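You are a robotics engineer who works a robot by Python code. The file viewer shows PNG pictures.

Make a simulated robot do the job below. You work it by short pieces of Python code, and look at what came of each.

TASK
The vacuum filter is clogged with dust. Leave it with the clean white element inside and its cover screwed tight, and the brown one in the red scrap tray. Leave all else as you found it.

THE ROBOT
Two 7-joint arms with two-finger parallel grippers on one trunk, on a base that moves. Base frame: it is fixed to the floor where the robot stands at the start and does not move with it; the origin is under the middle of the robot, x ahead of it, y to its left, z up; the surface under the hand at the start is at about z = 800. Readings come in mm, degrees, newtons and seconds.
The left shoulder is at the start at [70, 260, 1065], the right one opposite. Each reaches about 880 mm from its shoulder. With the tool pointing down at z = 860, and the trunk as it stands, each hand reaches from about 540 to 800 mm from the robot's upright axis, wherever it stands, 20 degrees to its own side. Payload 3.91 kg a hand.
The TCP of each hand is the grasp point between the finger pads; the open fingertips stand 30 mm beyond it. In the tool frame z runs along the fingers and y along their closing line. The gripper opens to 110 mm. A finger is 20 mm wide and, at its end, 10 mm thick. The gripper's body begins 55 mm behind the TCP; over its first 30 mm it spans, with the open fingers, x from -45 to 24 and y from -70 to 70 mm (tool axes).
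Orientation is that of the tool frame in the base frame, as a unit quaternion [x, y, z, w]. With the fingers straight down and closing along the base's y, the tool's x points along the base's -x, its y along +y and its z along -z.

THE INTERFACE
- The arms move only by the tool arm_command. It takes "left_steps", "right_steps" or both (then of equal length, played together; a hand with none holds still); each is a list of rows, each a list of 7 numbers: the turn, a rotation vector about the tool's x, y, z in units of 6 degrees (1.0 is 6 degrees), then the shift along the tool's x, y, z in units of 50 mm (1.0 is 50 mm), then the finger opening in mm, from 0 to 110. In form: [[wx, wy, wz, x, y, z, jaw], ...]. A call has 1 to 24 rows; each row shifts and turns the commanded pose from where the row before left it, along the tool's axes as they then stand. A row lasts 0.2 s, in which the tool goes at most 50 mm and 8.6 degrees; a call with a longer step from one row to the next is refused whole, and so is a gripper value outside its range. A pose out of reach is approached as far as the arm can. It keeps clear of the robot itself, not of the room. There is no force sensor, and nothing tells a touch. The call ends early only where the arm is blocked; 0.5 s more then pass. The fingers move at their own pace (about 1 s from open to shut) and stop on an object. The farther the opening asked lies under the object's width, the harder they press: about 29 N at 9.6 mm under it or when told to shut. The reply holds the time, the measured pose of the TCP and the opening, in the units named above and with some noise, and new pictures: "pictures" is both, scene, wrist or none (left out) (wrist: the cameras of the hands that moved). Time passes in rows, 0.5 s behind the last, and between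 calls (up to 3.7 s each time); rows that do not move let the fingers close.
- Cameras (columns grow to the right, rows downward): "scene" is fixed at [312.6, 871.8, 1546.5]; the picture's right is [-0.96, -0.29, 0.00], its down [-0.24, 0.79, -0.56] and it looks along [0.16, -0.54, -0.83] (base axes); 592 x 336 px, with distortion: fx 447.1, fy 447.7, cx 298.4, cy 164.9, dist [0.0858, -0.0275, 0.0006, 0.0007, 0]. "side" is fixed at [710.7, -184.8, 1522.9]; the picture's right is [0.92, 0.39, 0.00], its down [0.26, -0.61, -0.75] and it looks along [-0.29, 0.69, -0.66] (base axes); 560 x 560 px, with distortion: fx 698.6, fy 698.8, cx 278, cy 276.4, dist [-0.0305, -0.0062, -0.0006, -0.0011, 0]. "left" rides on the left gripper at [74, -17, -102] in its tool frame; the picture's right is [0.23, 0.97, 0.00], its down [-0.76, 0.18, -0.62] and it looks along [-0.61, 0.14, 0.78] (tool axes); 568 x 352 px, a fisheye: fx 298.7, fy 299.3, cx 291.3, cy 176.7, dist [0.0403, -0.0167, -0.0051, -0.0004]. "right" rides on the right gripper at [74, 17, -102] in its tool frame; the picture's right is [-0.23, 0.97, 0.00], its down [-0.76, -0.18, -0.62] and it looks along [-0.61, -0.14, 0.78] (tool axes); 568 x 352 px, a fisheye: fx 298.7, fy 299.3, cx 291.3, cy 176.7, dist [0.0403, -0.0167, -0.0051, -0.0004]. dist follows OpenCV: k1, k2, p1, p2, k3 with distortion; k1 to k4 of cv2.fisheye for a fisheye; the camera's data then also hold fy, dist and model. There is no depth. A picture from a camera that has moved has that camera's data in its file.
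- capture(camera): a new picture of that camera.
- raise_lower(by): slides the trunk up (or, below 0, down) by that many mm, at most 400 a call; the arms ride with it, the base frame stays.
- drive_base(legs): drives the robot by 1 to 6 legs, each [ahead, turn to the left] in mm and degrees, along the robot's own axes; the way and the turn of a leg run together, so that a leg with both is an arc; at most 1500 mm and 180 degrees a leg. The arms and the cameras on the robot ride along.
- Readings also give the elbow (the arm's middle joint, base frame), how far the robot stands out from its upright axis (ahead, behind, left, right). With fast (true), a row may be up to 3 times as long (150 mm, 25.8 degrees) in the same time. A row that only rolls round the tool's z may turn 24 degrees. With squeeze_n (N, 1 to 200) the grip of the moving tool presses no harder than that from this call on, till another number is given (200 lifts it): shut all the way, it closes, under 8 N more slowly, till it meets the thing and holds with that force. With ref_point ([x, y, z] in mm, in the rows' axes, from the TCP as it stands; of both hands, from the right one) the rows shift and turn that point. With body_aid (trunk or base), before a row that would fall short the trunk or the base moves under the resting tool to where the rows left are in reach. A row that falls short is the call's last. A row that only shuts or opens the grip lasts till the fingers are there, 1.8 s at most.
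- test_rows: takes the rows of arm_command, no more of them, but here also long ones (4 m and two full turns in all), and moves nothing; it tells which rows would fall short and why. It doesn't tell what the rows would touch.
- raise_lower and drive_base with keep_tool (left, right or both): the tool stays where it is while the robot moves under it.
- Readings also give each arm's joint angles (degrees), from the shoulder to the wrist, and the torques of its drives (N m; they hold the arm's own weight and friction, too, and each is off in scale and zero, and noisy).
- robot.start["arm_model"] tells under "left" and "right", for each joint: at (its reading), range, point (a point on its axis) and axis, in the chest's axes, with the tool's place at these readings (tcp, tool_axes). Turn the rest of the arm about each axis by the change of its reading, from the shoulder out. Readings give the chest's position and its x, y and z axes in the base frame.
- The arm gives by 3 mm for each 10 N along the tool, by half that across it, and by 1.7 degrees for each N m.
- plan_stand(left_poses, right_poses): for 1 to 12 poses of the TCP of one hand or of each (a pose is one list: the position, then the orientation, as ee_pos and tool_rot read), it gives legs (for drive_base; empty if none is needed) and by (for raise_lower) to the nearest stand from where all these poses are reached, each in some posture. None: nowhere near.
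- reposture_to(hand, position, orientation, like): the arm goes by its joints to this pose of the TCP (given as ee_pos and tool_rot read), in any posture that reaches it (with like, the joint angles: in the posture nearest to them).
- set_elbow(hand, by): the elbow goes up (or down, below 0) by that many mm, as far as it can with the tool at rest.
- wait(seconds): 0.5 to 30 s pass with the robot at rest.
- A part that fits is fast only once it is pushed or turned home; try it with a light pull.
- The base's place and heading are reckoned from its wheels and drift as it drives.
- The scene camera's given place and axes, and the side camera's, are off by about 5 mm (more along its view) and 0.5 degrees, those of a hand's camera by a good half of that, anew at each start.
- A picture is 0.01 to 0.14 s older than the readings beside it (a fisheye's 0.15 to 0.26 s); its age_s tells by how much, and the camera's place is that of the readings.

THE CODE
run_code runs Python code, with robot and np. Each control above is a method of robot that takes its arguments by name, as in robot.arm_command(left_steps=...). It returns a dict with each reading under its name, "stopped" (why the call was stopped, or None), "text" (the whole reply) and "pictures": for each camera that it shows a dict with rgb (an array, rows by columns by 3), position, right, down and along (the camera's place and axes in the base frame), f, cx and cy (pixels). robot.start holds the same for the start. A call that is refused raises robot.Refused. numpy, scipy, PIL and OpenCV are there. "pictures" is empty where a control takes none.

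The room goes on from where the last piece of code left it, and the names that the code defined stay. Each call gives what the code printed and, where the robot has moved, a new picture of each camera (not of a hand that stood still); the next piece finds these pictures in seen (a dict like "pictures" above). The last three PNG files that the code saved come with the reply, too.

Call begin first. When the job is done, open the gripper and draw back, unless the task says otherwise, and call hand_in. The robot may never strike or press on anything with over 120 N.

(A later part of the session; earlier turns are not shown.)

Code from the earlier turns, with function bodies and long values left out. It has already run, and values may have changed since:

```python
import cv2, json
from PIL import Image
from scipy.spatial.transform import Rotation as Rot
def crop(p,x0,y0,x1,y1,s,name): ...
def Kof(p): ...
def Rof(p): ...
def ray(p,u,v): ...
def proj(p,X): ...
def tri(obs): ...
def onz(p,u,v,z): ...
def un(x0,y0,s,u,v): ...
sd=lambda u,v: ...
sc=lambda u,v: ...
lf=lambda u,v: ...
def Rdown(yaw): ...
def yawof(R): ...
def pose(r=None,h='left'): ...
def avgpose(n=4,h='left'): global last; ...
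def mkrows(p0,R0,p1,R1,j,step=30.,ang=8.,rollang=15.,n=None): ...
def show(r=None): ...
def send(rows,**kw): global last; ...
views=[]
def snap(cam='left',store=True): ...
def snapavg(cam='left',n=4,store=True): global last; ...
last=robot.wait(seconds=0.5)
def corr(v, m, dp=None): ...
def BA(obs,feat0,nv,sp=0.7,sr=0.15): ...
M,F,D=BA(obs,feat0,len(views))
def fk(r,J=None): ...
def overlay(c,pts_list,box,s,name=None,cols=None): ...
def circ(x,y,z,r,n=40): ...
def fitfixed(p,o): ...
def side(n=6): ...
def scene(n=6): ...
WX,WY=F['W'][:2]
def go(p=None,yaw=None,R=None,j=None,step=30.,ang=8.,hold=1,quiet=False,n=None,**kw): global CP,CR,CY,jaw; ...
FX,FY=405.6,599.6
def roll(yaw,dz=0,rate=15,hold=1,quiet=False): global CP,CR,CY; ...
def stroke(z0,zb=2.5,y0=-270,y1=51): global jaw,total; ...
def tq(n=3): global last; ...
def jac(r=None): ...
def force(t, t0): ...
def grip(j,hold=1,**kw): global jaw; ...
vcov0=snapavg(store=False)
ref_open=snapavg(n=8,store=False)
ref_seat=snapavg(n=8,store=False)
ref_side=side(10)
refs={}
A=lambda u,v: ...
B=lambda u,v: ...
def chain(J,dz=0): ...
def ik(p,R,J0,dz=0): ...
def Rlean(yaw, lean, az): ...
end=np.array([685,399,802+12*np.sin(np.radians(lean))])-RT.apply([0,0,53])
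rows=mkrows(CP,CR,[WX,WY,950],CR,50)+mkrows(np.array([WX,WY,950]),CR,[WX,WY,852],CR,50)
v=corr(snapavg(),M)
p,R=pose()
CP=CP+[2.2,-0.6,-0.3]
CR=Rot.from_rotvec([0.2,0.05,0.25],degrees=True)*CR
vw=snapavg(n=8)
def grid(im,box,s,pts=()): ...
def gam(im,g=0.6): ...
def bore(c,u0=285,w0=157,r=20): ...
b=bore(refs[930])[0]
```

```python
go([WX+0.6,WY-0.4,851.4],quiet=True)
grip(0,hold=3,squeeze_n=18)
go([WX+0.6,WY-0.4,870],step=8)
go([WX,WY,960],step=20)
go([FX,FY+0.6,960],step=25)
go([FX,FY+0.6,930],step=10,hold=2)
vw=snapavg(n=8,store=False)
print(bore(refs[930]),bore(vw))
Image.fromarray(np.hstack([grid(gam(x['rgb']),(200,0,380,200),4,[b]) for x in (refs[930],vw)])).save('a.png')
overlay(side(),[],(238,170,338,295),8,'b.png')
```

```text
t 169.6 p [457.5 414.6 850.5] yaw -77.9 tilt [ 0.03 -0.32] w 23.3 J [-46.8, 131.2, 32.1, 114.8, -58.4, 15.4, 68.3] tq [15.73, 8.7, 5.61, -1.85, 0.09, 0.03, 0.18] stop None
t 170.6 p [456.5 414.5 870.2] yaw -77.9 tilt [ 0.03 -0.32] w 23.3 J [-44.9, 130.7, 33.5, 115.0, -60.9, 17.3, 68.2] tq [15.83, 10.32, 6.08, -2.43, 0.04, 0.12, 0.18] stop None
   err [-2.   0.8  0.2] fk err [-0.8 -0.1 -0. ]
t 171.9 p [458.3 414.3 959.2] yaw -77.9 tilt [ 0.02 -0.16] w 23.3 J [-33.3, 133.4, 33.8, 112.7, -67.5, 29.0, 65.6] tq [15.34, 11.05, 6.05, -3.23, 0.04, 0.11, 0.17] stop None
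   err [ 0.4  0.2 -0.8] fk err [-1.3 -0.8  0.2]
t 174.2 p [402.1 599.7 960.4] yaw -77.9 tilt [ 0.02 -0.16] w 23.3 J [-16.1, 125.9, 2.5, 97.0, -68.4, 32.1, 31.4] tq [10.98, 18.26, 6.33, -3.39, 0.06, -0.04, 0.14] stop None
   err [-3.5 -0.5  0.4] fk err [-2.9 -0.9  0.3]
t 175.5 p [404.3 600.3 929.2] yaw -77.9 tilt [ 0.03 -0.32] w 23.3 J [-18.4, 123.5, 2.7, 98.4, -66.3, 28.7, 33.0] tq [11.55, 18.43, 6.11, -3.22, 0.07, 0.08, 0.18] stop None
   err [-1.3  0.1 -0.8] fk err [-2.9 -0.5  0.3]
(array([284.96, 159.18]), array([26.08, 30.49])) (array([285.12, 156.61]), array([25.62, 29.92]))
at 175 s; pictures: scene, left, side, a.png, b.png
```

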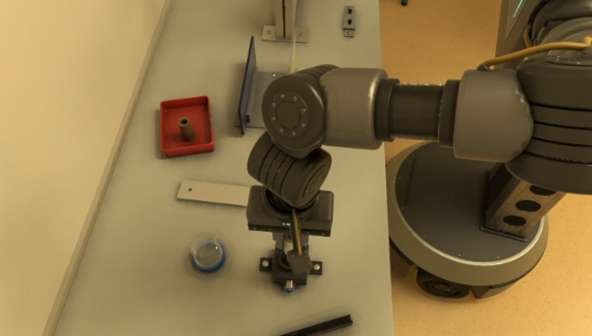

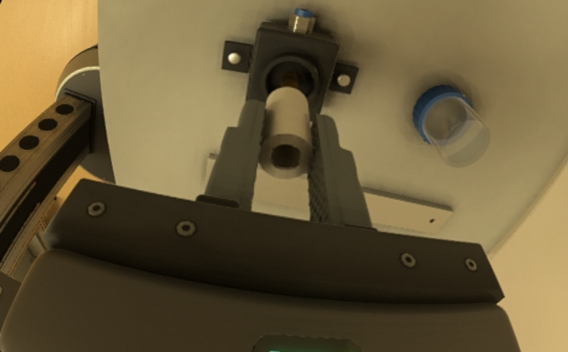

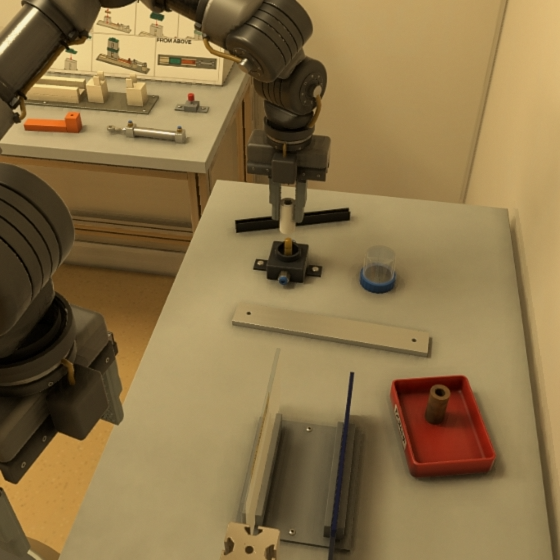

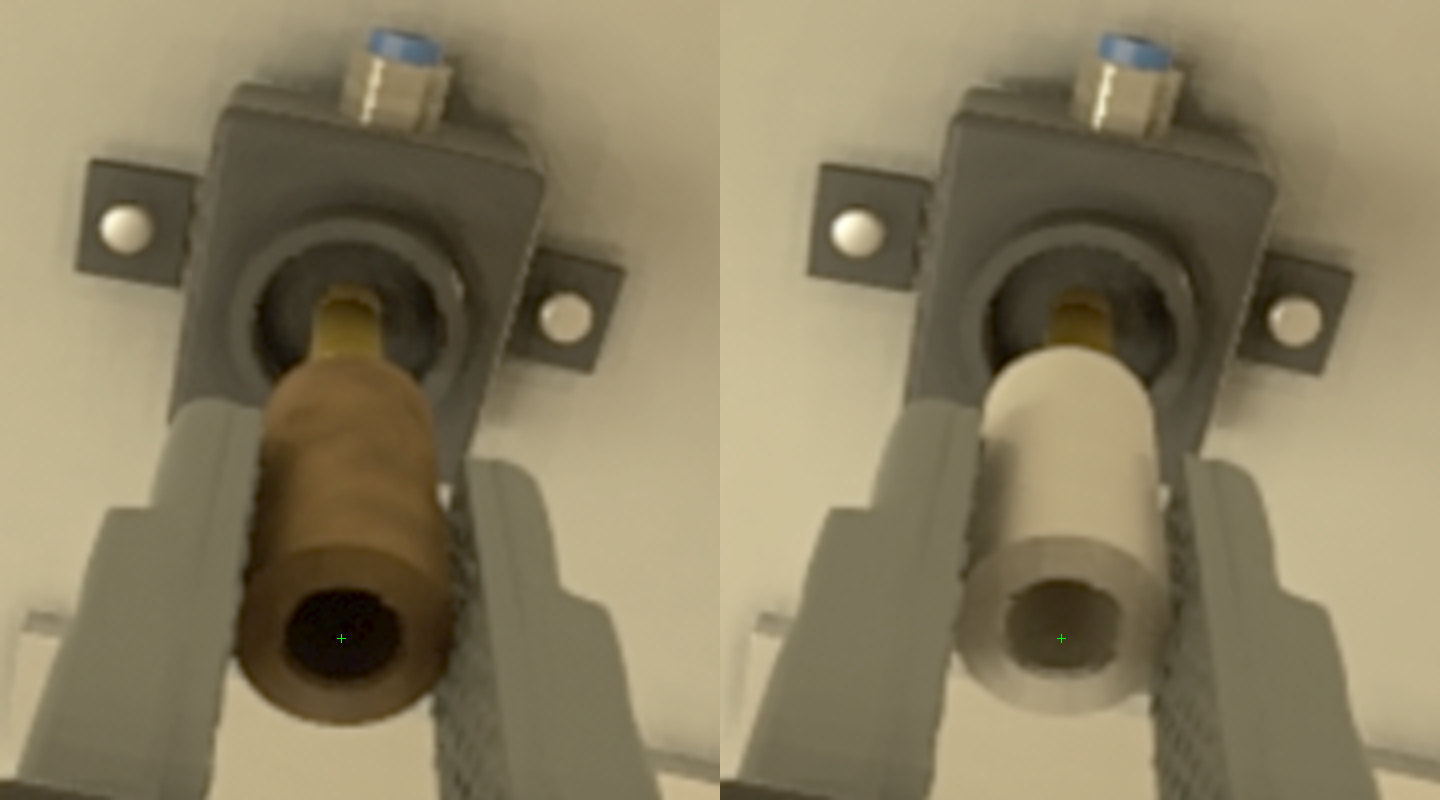

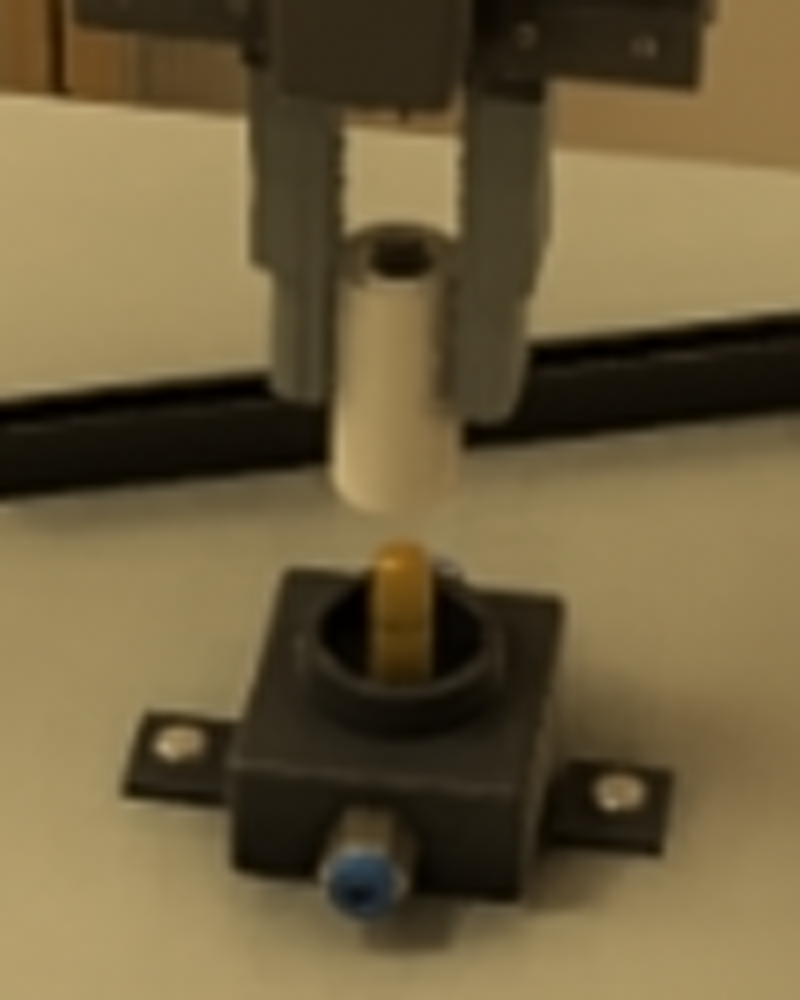

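```python
def blob(c,uv,r=8):
    g=c['rgb'].astype(float).mean(2);u,w=uv
    for it in range(4):
        x0,y0=int(round(u))-r-2,int(round(w))-r-2
        sub=g[y0:y0+2*r+5,x0:x0+2*r+5];yy,xx=np.mgrid[y0:y0+2*r+5,x0:x0+2*r+5]
        m=(xx-u)**2+(yy-w)**2<=r*r
        lo_,hi_=np.percentile(sub[m],8),np.percentile(sub[m],70)
        wt=np.clip((sub-lo_)/(hi_-lo_)*2-0.5,0,1)*m
        u,w=(wt*xx).sum()/wt.sum(),(wt*yy).sum()/wt.sum()
    return np.array([u,w])
def seenxy(c,z=None):
    # TCP xy in the frame of the fixed filter, from screw heads; tool assumed at its read attitude
    cc=corr(c,M);p=c['tcp'][0];dz=0 if z is None else z-p[2]
    cc['position']=cc['position']+[0,0,dz]
    d=np.linalg.norm(cc['position']-F['A']);r=int(round(4.2*300/d+2))
    o=[];uv=[]
    for k in 'AB':
        q=blob(c,proj(cc,F[k])[0],r);uv.append(q);o_,d_=ray(cc,*q);o.append((o_+d_*(F[k][2]-o_[2])/d_[2])-F[k])
    return (p[:2]-np.mean(o,0)[:2]).round(2),np.round(uv,1).tolist()
for z in (887,895,902,910,920,930): print(z,seenxy(refs[z],z))
print('now',seenxy(vw,930))
```

```text
887 (array([406.47, 599.21]), [[218.8, 75.0], [350.7, 101.8]])
895 (array([405.37, 599.72]), [[221.6, 70.6], [348.3, 96.5]])
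902 (array([404.93, 600.57]), [[223.9, 67.1], [347.4, 92.4]])
910 (array([404.48, 598.71]), [[226.8, 63.4], [346.2, 87.8]])
920 (array([403.97, 601.41]), [[227.9, 60.0], [343.3, 83.8]])
930 (array([406.26, 601.49]), [[230.2, 56.6], [341.2, 79.1]])
now (array([403.93, 600.32]), [[233.0, 57.6], [343.5, 80.0]])
at 175 s; pictures: none, as the robot has not moved
```

```python
CP=CP+[-2.1,0,0]
TX,TY=FX+0.3,FY+0.6-1.2
go([TX,TY,920],step=5,hold=2)
vw=snapavg(n=8,store=False)
print(seenxy(refs[920],920),seenxy(vw,920))
go([TX,TY,914],step=5,hold=2)
vw2=snapavg(n=8,store=False)
Image.fromarray(np.hstack([grid(gam(x['rgb']),(200,0,380,200),4,[b]) for x in (refs[920],vw)])).save('a.png')
overlay(side(10),[],(258,195,318,275),12,'b.png')
```

```text
t 176.5 p [405.8 599.2 920.9] yaw -77.9 tilt [ 0.03 -0.32] w 23.3 J [-20.1, 123.2, 3.3, 98.3, -65.2, 27.9, 33.6] tq [11.28, 17.08, 5.94, -3.26, 0.2, -0.1, 0.24] stop None
   err [-0.1  0.2  0.9] fk err [ 0.9 -0.3  1.2]
(array([403.97, 601.41]), [[227.9, 60.0], [343.3, 83.8]]) (array([404.97, 598.5 ]), [[227.1, 57.7], [342.4, 80.8]])
t 177.4 p [407.5 599.6 912.8] yaw -77.9 tilt [ 0.02 -0.16] w 23.3 J [-20.9, 122.7, 3.4, 98.6, -64.6, 27.1, 34.0] tq [11.82, 17.12, 6.1, -2.75, 0.14, -0.02, 0.18] stop None
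   err [ 1.6  0.6 -1.2] fk err [ 0.8 -0.7 -0.6]
at 177 s; pictures: scene, left, side, a.png, b.png
```

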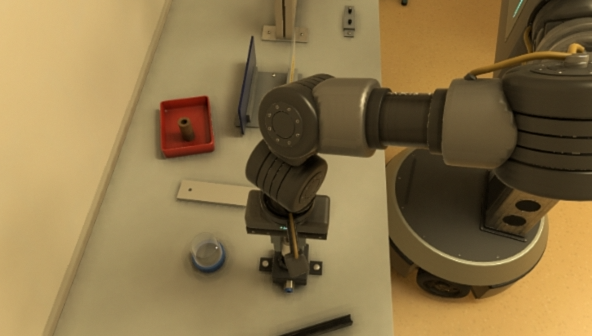

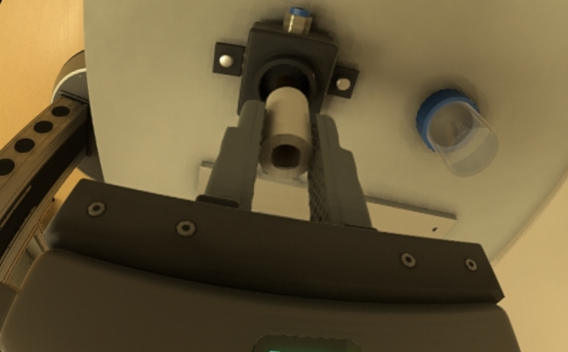

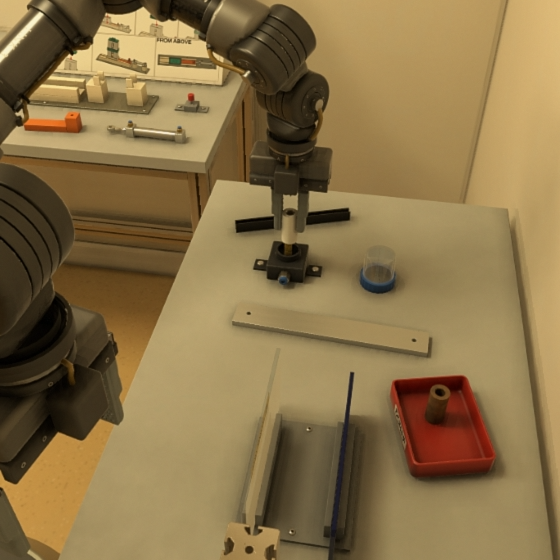

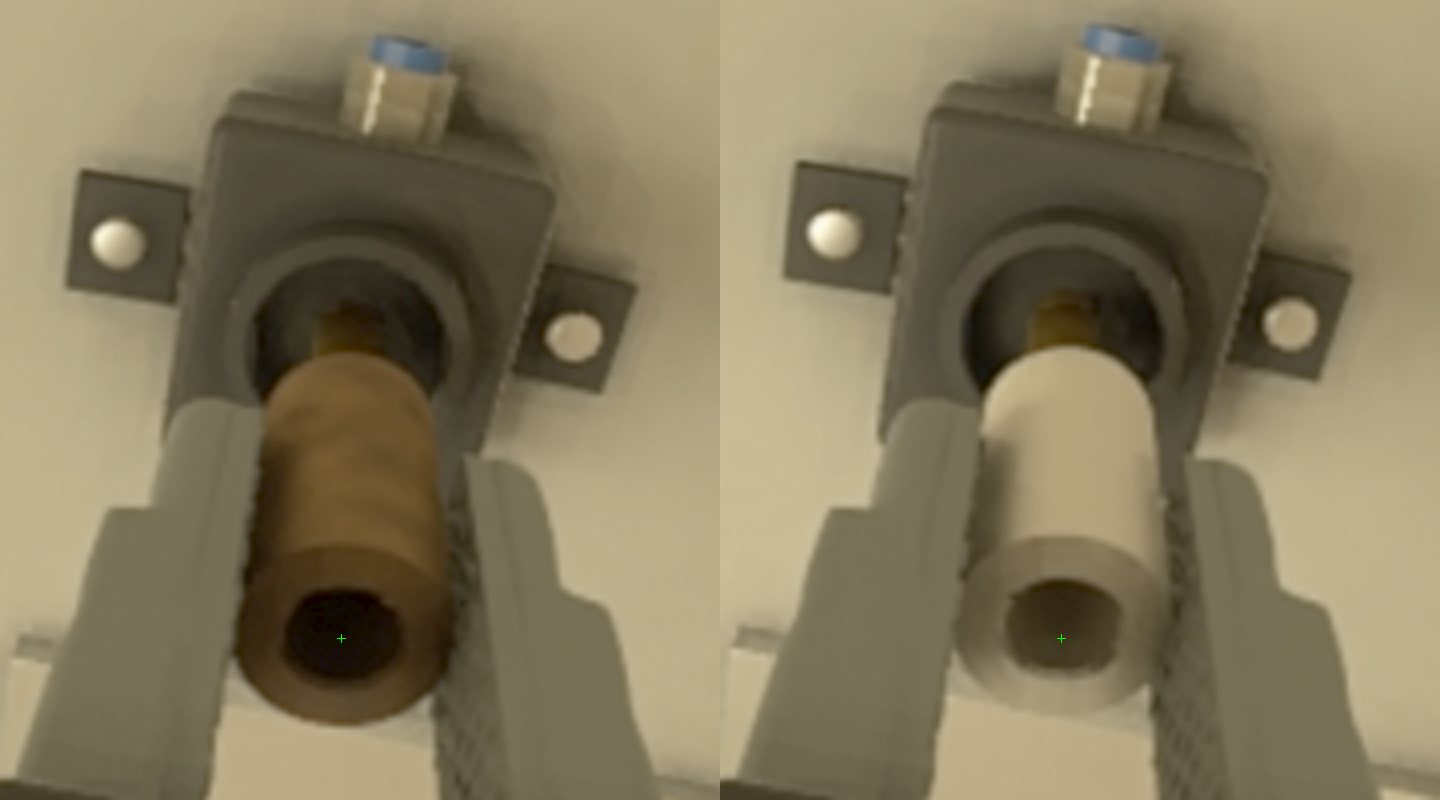

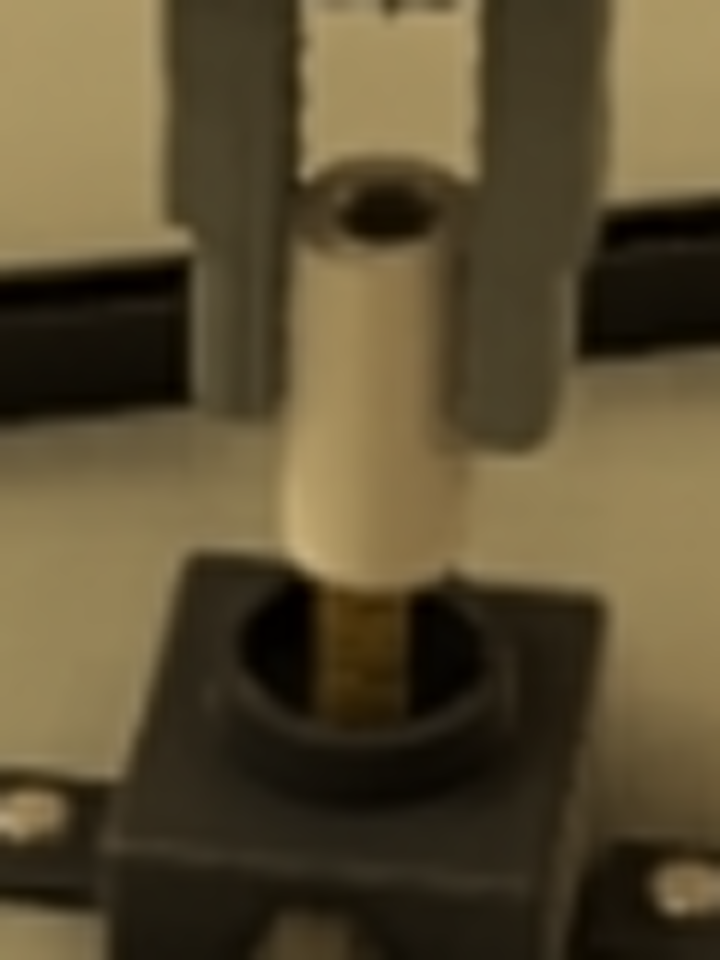

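```python
TX-=0.9;TY+=0.3
go([TX,TY,913],hold=1);t0=tq()
for z in (911,909,907,905,902,898,894,890,886,883):
    go([TX,TY,z],quiet=True,step=2);f=force(tq(2),t0)
    print(z,pose()[0],fk(last)[0].round(1),f.round(1),last['left_grip_width'])
    if f[2]>3.5: break
vw=snapavg(n=8,store=False);print(bore(vw))
Image.fromarray(np.hstack([grid(gam(x['rgb']),(200,0,380,200),4,[b]) for x in (refs[884],vw)])).save('a.png')
overlay(side(10),[],(258,195,318,275),12,'b.png')
```

```text
t 178.1 p [405.8 599.5 911.7] yaw -77.9 tilt [ 0.03 -0.32] w 23.3 J [-20.8, 122.5, 3.3, 98.8, -64.6, 26.9, 34.1] tq [11.44, 17.52, 6.11, -2.83, 0.23, -0.06, 0.22] stop None
   err [ 0.8  0.2 -1.3] fk err [ 0.7 -1.  -1. ]
911 [405.9 599.5 911.5] [405.9 598.3 911.9] [-0.5 -0.   2.8] 23.3
909 [405.9 599.3 911.5] [406.2 598.  912. ] [-0.5  0.8  6.4] 23.3
(array([285.16, 156.64]), array([25.62, 30.  ]))
at 181 s; pictures: scene, side, a.png, b.png
```

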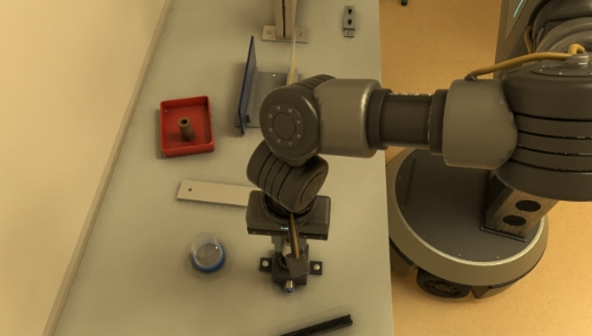

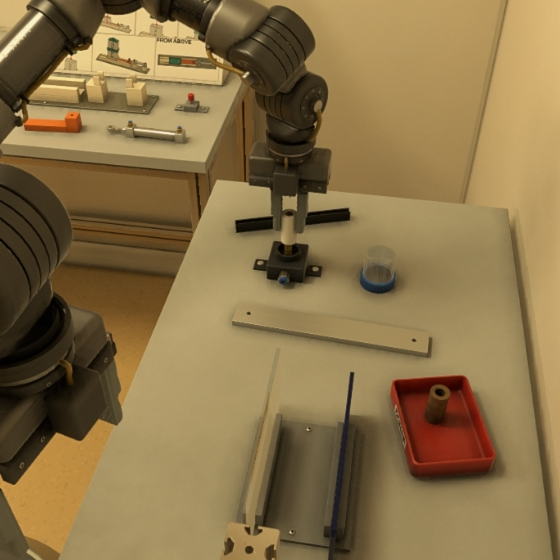

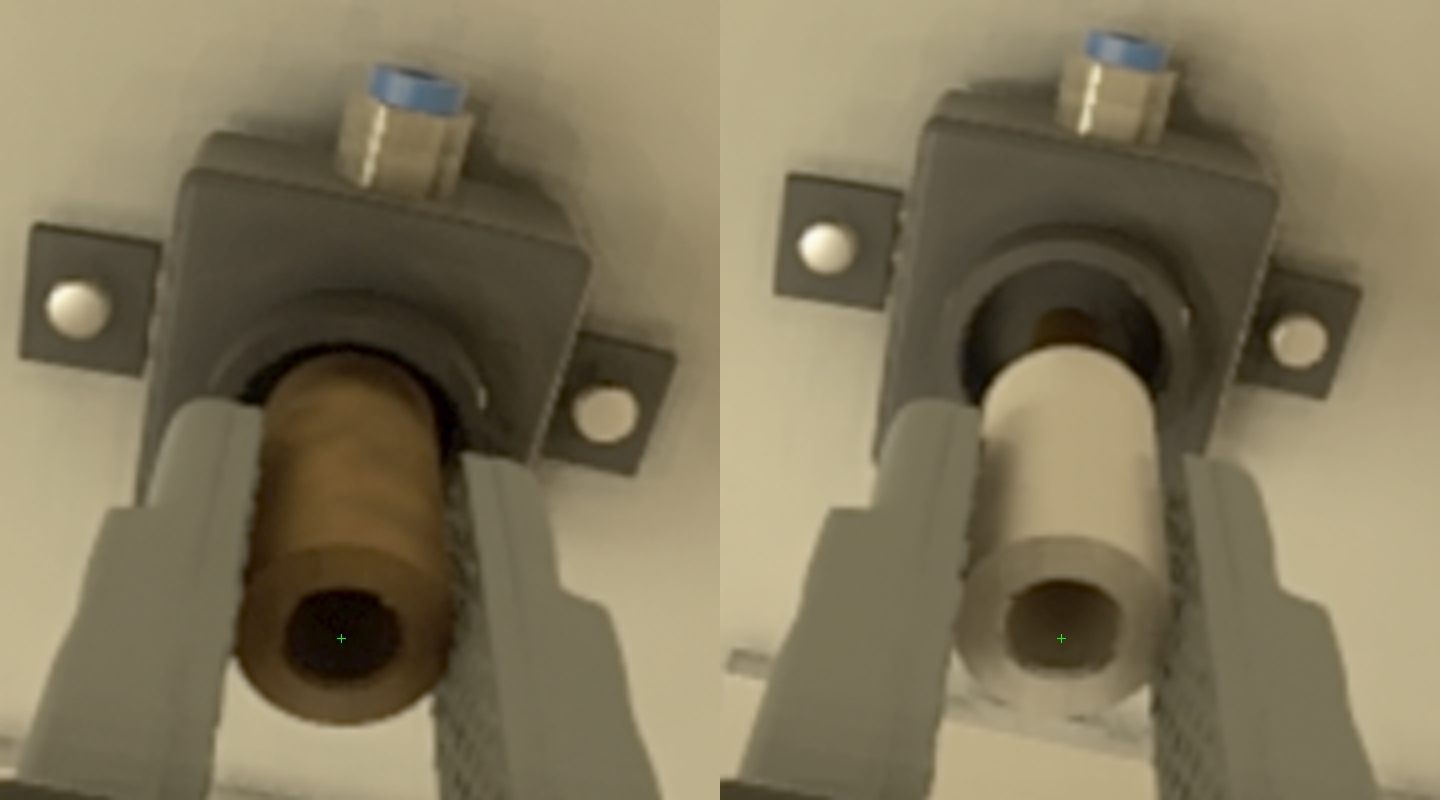

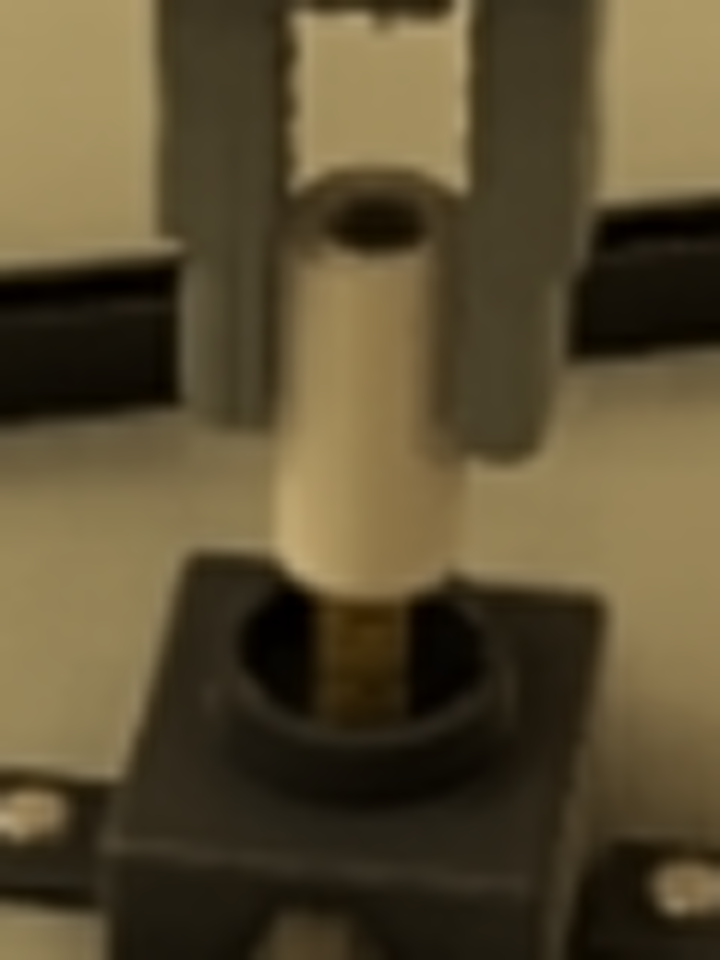

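```python
print('contact',seenxy(vw,911.8)[1])
go([TX,TY,913.5],hold=2)
vw=snapavg(n=8,store=False);print('free',seenxy(vw,913)[1])
for z in (882,884,887,890,895,902,910,920): print(z,seenxy(refs[z],z)[1],bore(refs[z])[0])
print(seenxy(ref_open,880)[1],bore(ref_open)[0])
```

```text
contact [[225.4, 61.4], [344.4, 85.2]]
t 181.8 p [406.8 599.7 912.5] yaw -77.9 tilt [ 0.02 -0.16] w 23.3 J [-20.7, 122.5, 3.2, 98.5, -64.6, 27.0, 33.8] tq [11.32, 18.14, 5.73, -2.71, 0.17, -0.03, 0.25] stop None
   err [ 1.8  0.4 -1. ] fk err [ 1.3  0.1 -0.5]
free [[225.4, 62.7], [344.0, 86.3]]
882 [[217.2, 76.8], [352.0, 104.3]] [284.67 158.95]
884 [[217.8, 76.3], [351.4, 103.4]] [284.74 159.05]
887 [[218.8, 75.0], [350.7, 101.8]] [284.55 158.92]
890 [[219.8, 73.1], [349.7, 99.4]] [284.65 158.86]
895 [[221.6, 70.6], [348.3, 96.5]] [284.58 158.86]
902 [[223.9, 67.1], [347.4, 92.4]] [284.79 158.91]
910 [[226.8, 63.4], [346.2, 87.8]] [284.7  158.99]
920 [[227.9, 60.0], [343.3, 83.8]] [284.88 159.1 ]
[[216.9, 79.1], [352.7, 106.4]] [284.09 158.76]
at 182 s; pictures: scene, side
```

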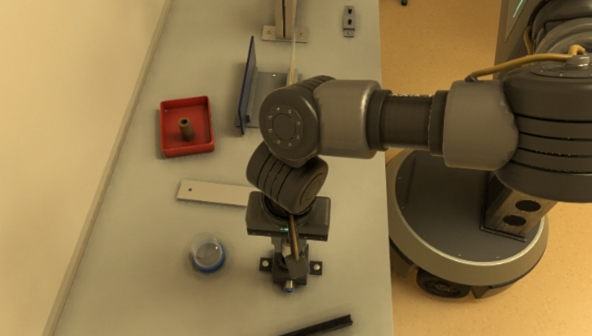

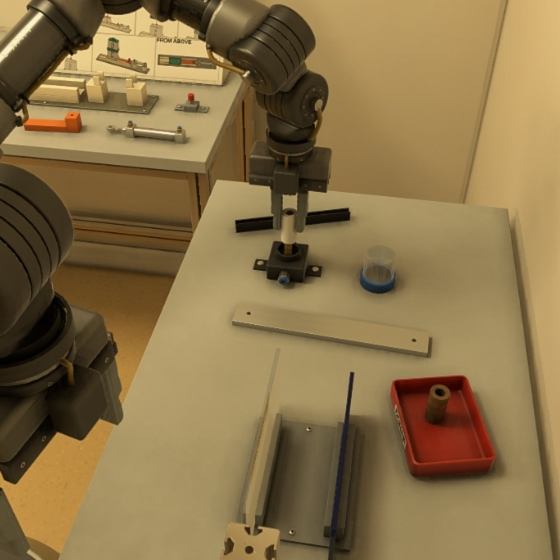

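```python
cx,cy=TX-0.8,TY-0.2
go([cx,cy,913.5],quiet=True);t0=tq()
offs=[(0,0)]+[(0.8*np.cos(a),0.8*np.sin(a)) for a in np.radians([90,150,210,270,330,30])]+[(1.5*np.cos(a),1.5*np.sin(a)) for a in np.radians(np.arange(60,420,36))]
for dx,dy in offs:
    go([cx+dx,cy+dy,910],quiet=True,hold=1);f=force(tq(2),t0)
    print(round(dx,1),round(dy,1),pose()[0],fk(last)[0].round(1),f.round(1))
    if f[2]<1.8:
        go([cx+dx,cy+dy,908.5],quiet=True,hold=1);f=force(tq(2),t0)
        print('   deeper',pose()[0],fk(last)[0].round(1),f.round(1))
        if f[2]<2.5: break
overlay(side(10),[],(258,195,318,275),12,'b.png')
```

```text
0 0 [404.6 600.  909. ] [405.5 599.9 910.3] [ 0.2  0.1 -1. ]
   deeper [405.2 599.7 907.3] [405.5 599.5 908.7] [-0.3  0.9 -0. ]
at 185 s; pictures: scene, left, side, b.png
```

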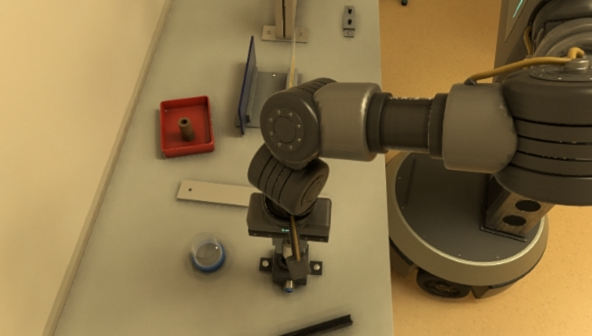

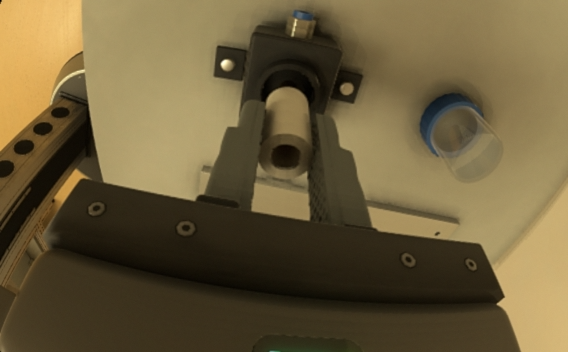

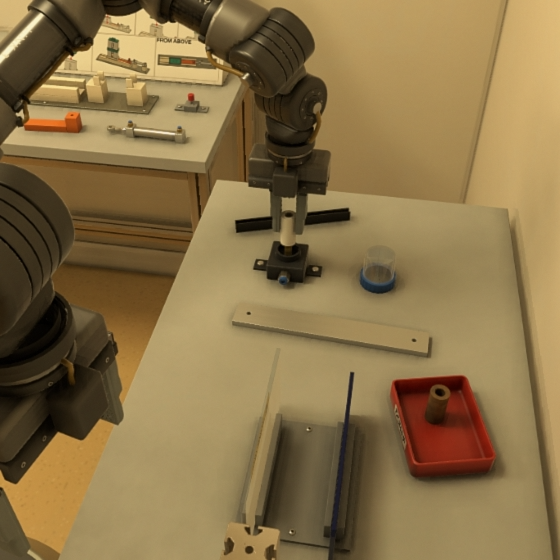

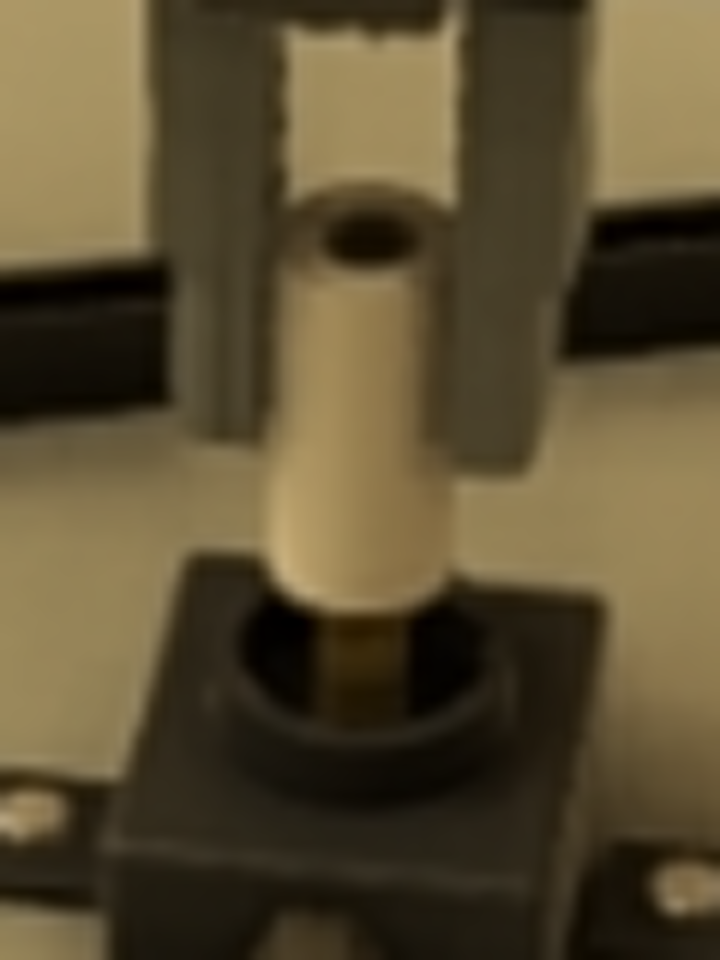

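```python
for z in (905,901,897,893,889,885,882.5,881,879.5,878,876.5):
    go([cx,cy,z],quiet=True,step=2);f=force(tq(2),t0)
    print(z,pose()[0],fk(last)[0].round(1),f.round(1),last['left_grip_width'])
    if f[2]>6: break
vw=snapavg(n=8,store=False);print(bore(vw),seenxy(vw,880)[1])
Image.fromarray(np.hstack([grid(gam(x['rgb']),(200,0,380,200),4,[b]) for x in (ref_seat,vw)])).save('a.png')
Image.fromarray(np.hstack([overlay(s,[],(258,205,318,285),12) for s in (ref_side,side(10))])).save('b.png')
```

```text
905 [405.6 599.2 903.6] [405.7 599.3 905.2] [ 0.1  2.  -0.8] 23.3
901 [406.3 599.7 900.2] [405.8 599.2 901.3] [-0.9  2.5  0.5] 23.3
897 [404.9 600.  896.7] [405.5 599.7 897.3] [0.  2.  0.4] 23.3
893 [405.2 598.8 893.6] [406.  599.8 893.2] [-1.2  2.6  0.4] 23.3
889 [405.8 600.6 887.8] [405.7 599.2 888.8] [-1.3  2.6  0.8] 23.3
885 [405.8 599.4 885.2] [406.  599.  885.4] [-1.3  3.   0.4] 23.3
882.5 [405.4 599.6 882.3] [406.  599.5 883.1] [-1.4  2.7  1. ] 23.3
881 [405.4 599.7 881.8] [405.8 599.3 882.1] [-1.2  1.4  3. ] 23.3
879.5 [405.4 599.7 881.8] [405.9 599.6 882.4] [-1.6  1.4  5.6] 23.3
878 [405.4 599.7 881.8] [404.7 598.8 882.7] [-1.7  1.7  9.4] 23.3
(array([285.22, 156.51]), array([25.3 , 29.69])) [[217.8, 77.0], [352.8, 103.8]]
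at 197 s; pictures: scene, left, side, a.png, b.png
```

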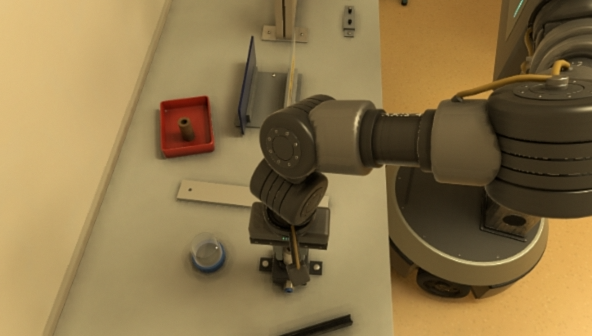

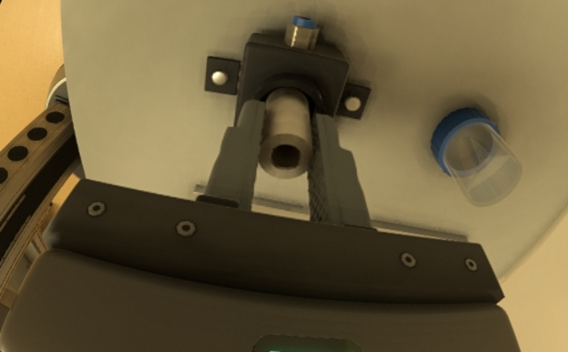

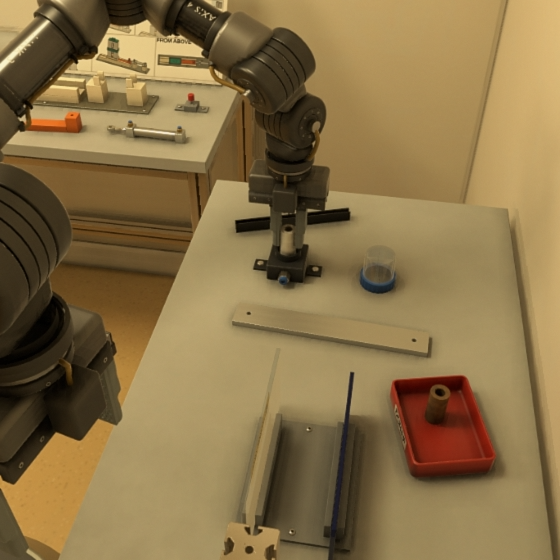

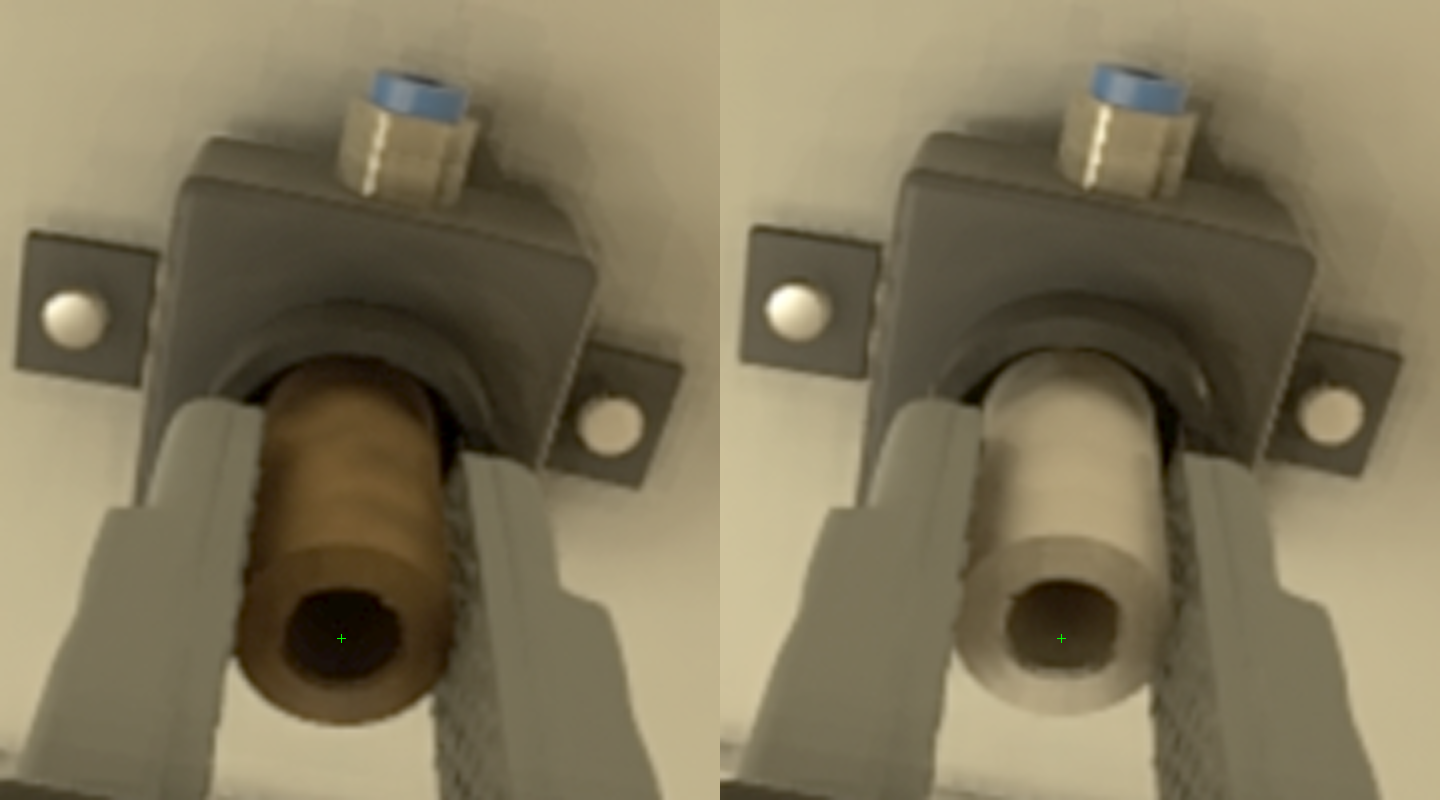

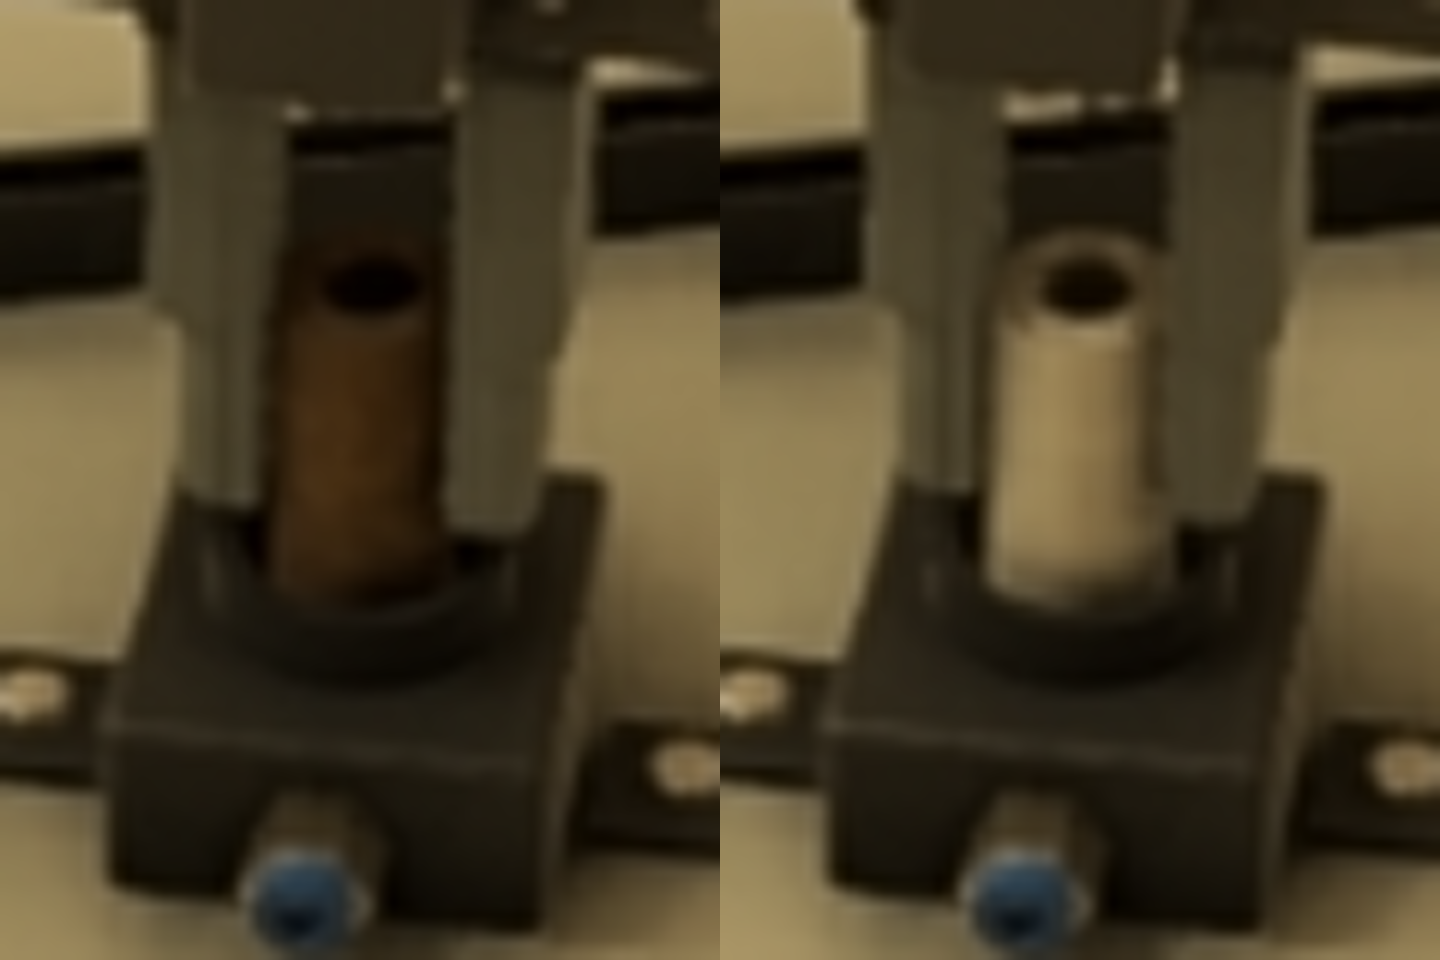

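```python
go([cx,cy+0.3,881.5],quiet=True)
grip(50,hold=2)
vw=snapavg(n=8,store=False);sw=side(10)
go([cx,cy,940],step=15,quiet=True)
go([544.5,625.5,940],j=78,step=25)
go([544.5,625.5,895],step=15,hold=2)
v=corr(snapavg(store=False),M);p,R=pose()
overlay(v,[circ(p[0],p[1],799,27),circ(p[0],p[1],854,23)],(170,10,410,210),4,'a.png')
Image.fromarray(np.hstack([grid(gam(x['rgb']),(200,0,380,200),4,[b]) for x in (ref_open,vw)])).save('b.png')
```

```text
t 198.9 p [405.6 600.1 881.6] yaw -77.9 tilt [ 0.03 -0.32] w 50.5 J [-23.8, 120.4, 3.4, 99.4, -62.1, 23.7, 34.9] tq [11.94, 17.64, 5.98, -3.04, 0.12, 0.05, 0.16] stop None
t 202.0 p [545.7 624.8 938.8] yaw -77.9 tilt [ 0.03 -0.32] w 78.2 J [-49.6, 140.6, 8.6, 59.7, -56.4, 51.6, 25.9] tq [19.25, 11.31, 3.25, -5.12, 0.24, -0.07, 0.26] stop None
   err [ 1.2 -0.7 -1.2] fk err [ 0.7 -0.8 -0.5]
t 203.1 p [544.6 626.2 893.7] yaw -77.9 tilt [ 0.03 -0.32] w 78.2 J [-53.2, 137.9, 11.7, 61.8, -53.4, 46.6, 28.6] tq [19.09, 10.55, 3.16, -5.27, 0.22, -0.01, 0.15] stop None
   err [ 0.1  0.7 -1.3] fk err [ 1.7 -0.2  0.6]
at 203 s; pictures: scene, left, side, a.png, b.png
```

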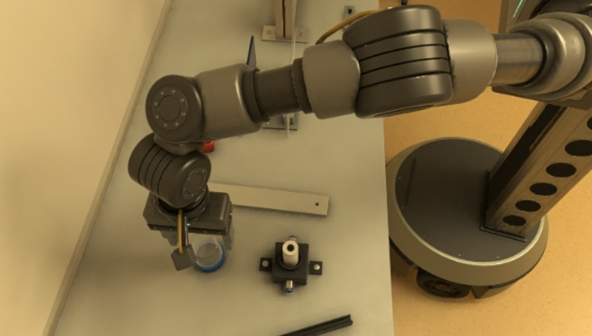

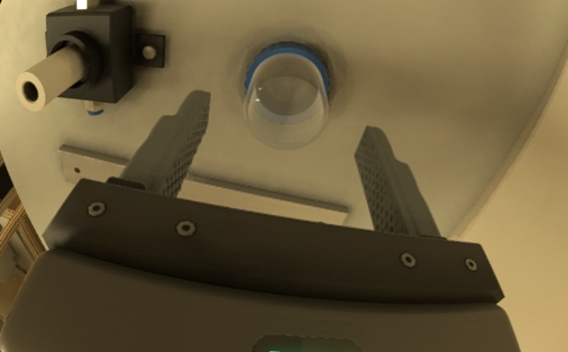

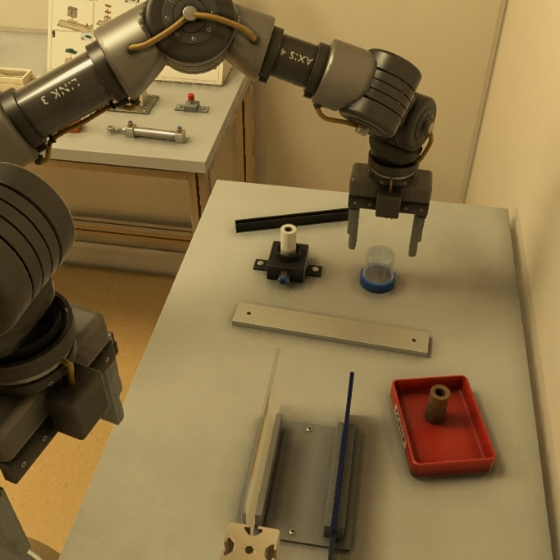

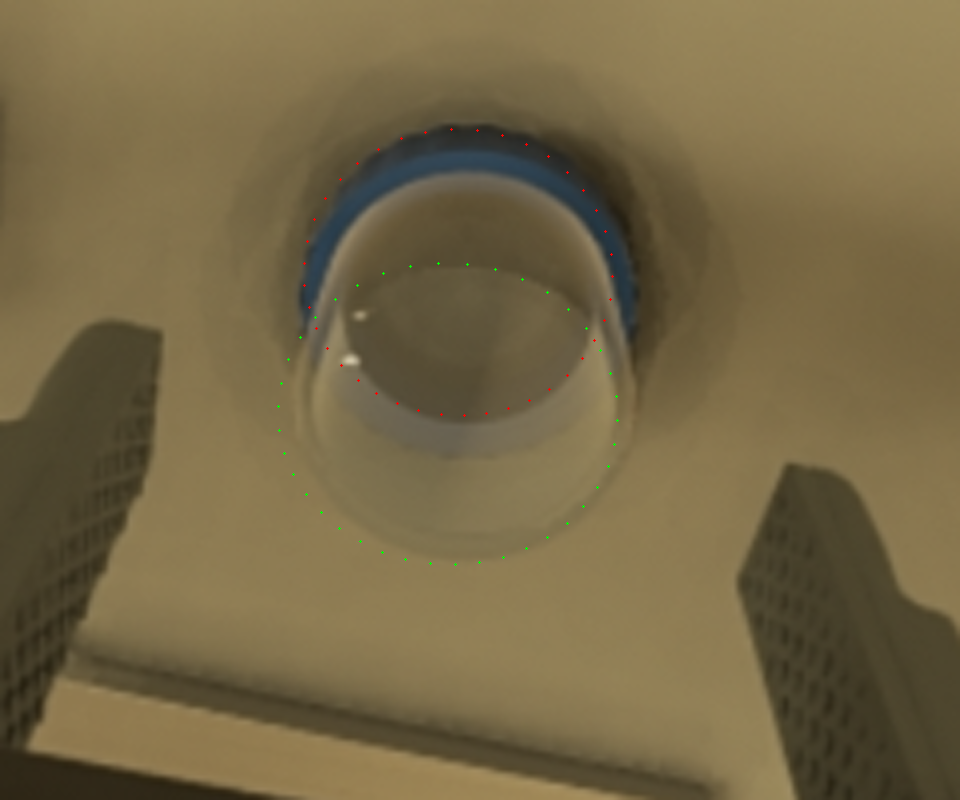

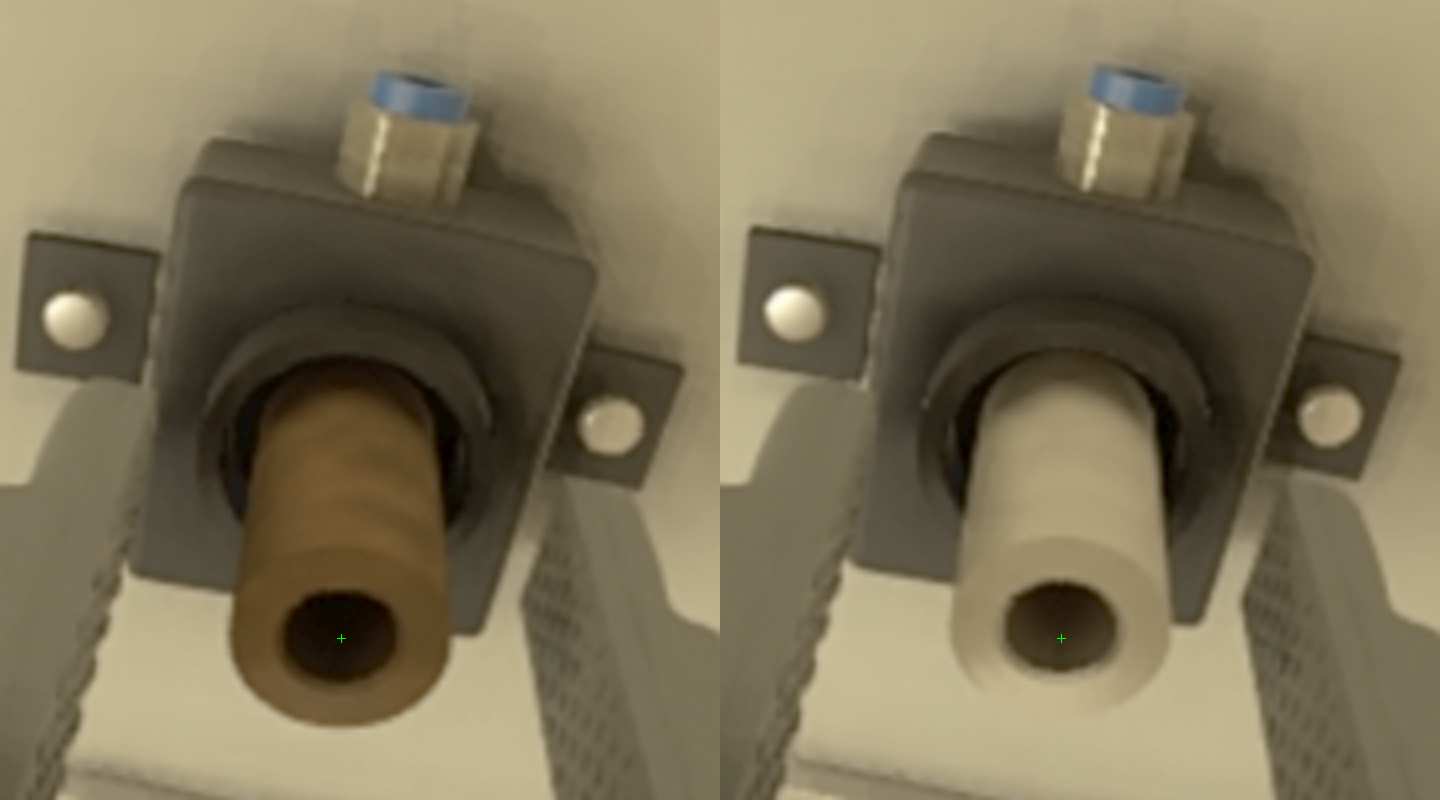

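```python
go([545.3,625.9,850],step=15,quiet=True)
go([545.3,625.9,833],step=8,hold=2)
vc=snapavg(store=False);v=corr(vc,M);p,R=pose()
def tcirc(c,z,r,x=0,y=0):
    # circle in the tool frame, using the camera's own reading
    Rc=Rof(c);Rt=Rc@np.linalg.inv(RMOUNT);t=np.array(c['position'])-Rt@PMOUNT
    return t+(Rt@circ(x,y,z,r).T).T
RMOUNT=Rot.from_matrix([x['tcp'][1].as_matrix().T@Rof(x) for x in views]).mean().as_matrix()
PMOUNT=np.mean([x['tcp'][1].inv().apply(x['position']-x['tcp'][0]) for x in views],0);print(PMOUNT,RMOUNT.round(3))
ims=[overlay(corr(x,M),[tcirc(x,o,27.3),tcirc(x,o-16,27),tcirc(x,o-55,23.3)],(200,50,380,240),4) for x,o in ((vcov0,30.8),(vc,34.0))]
Image.fromarray(np.hstack(ims)).save('a.png')
```

```text
t 205.6 p [546.2 626.1 831.3] yaw -77.9 tilt [ 0.02 -0.16] w 78.2 J [-60.3, 135.4, 15.3, 62.6, -48.3, 41.3, 31.9] tq [20.2, 9.0, 3.33, -4.4, 0.21, -0.03, 0.23] stop None
   err [ 0.9  0.2 -1.7] fk err [ 1.5 -0.9 -1.5]
[  73.39461125  -17.12696476 -102.84079019] [[ 0.228 -0.762 -0.607]
 [ 0.974  0.178  0.142]
 [-0.    -0.623  0.782]]
at 206 s; pictures: scene, left, side, a.png
```

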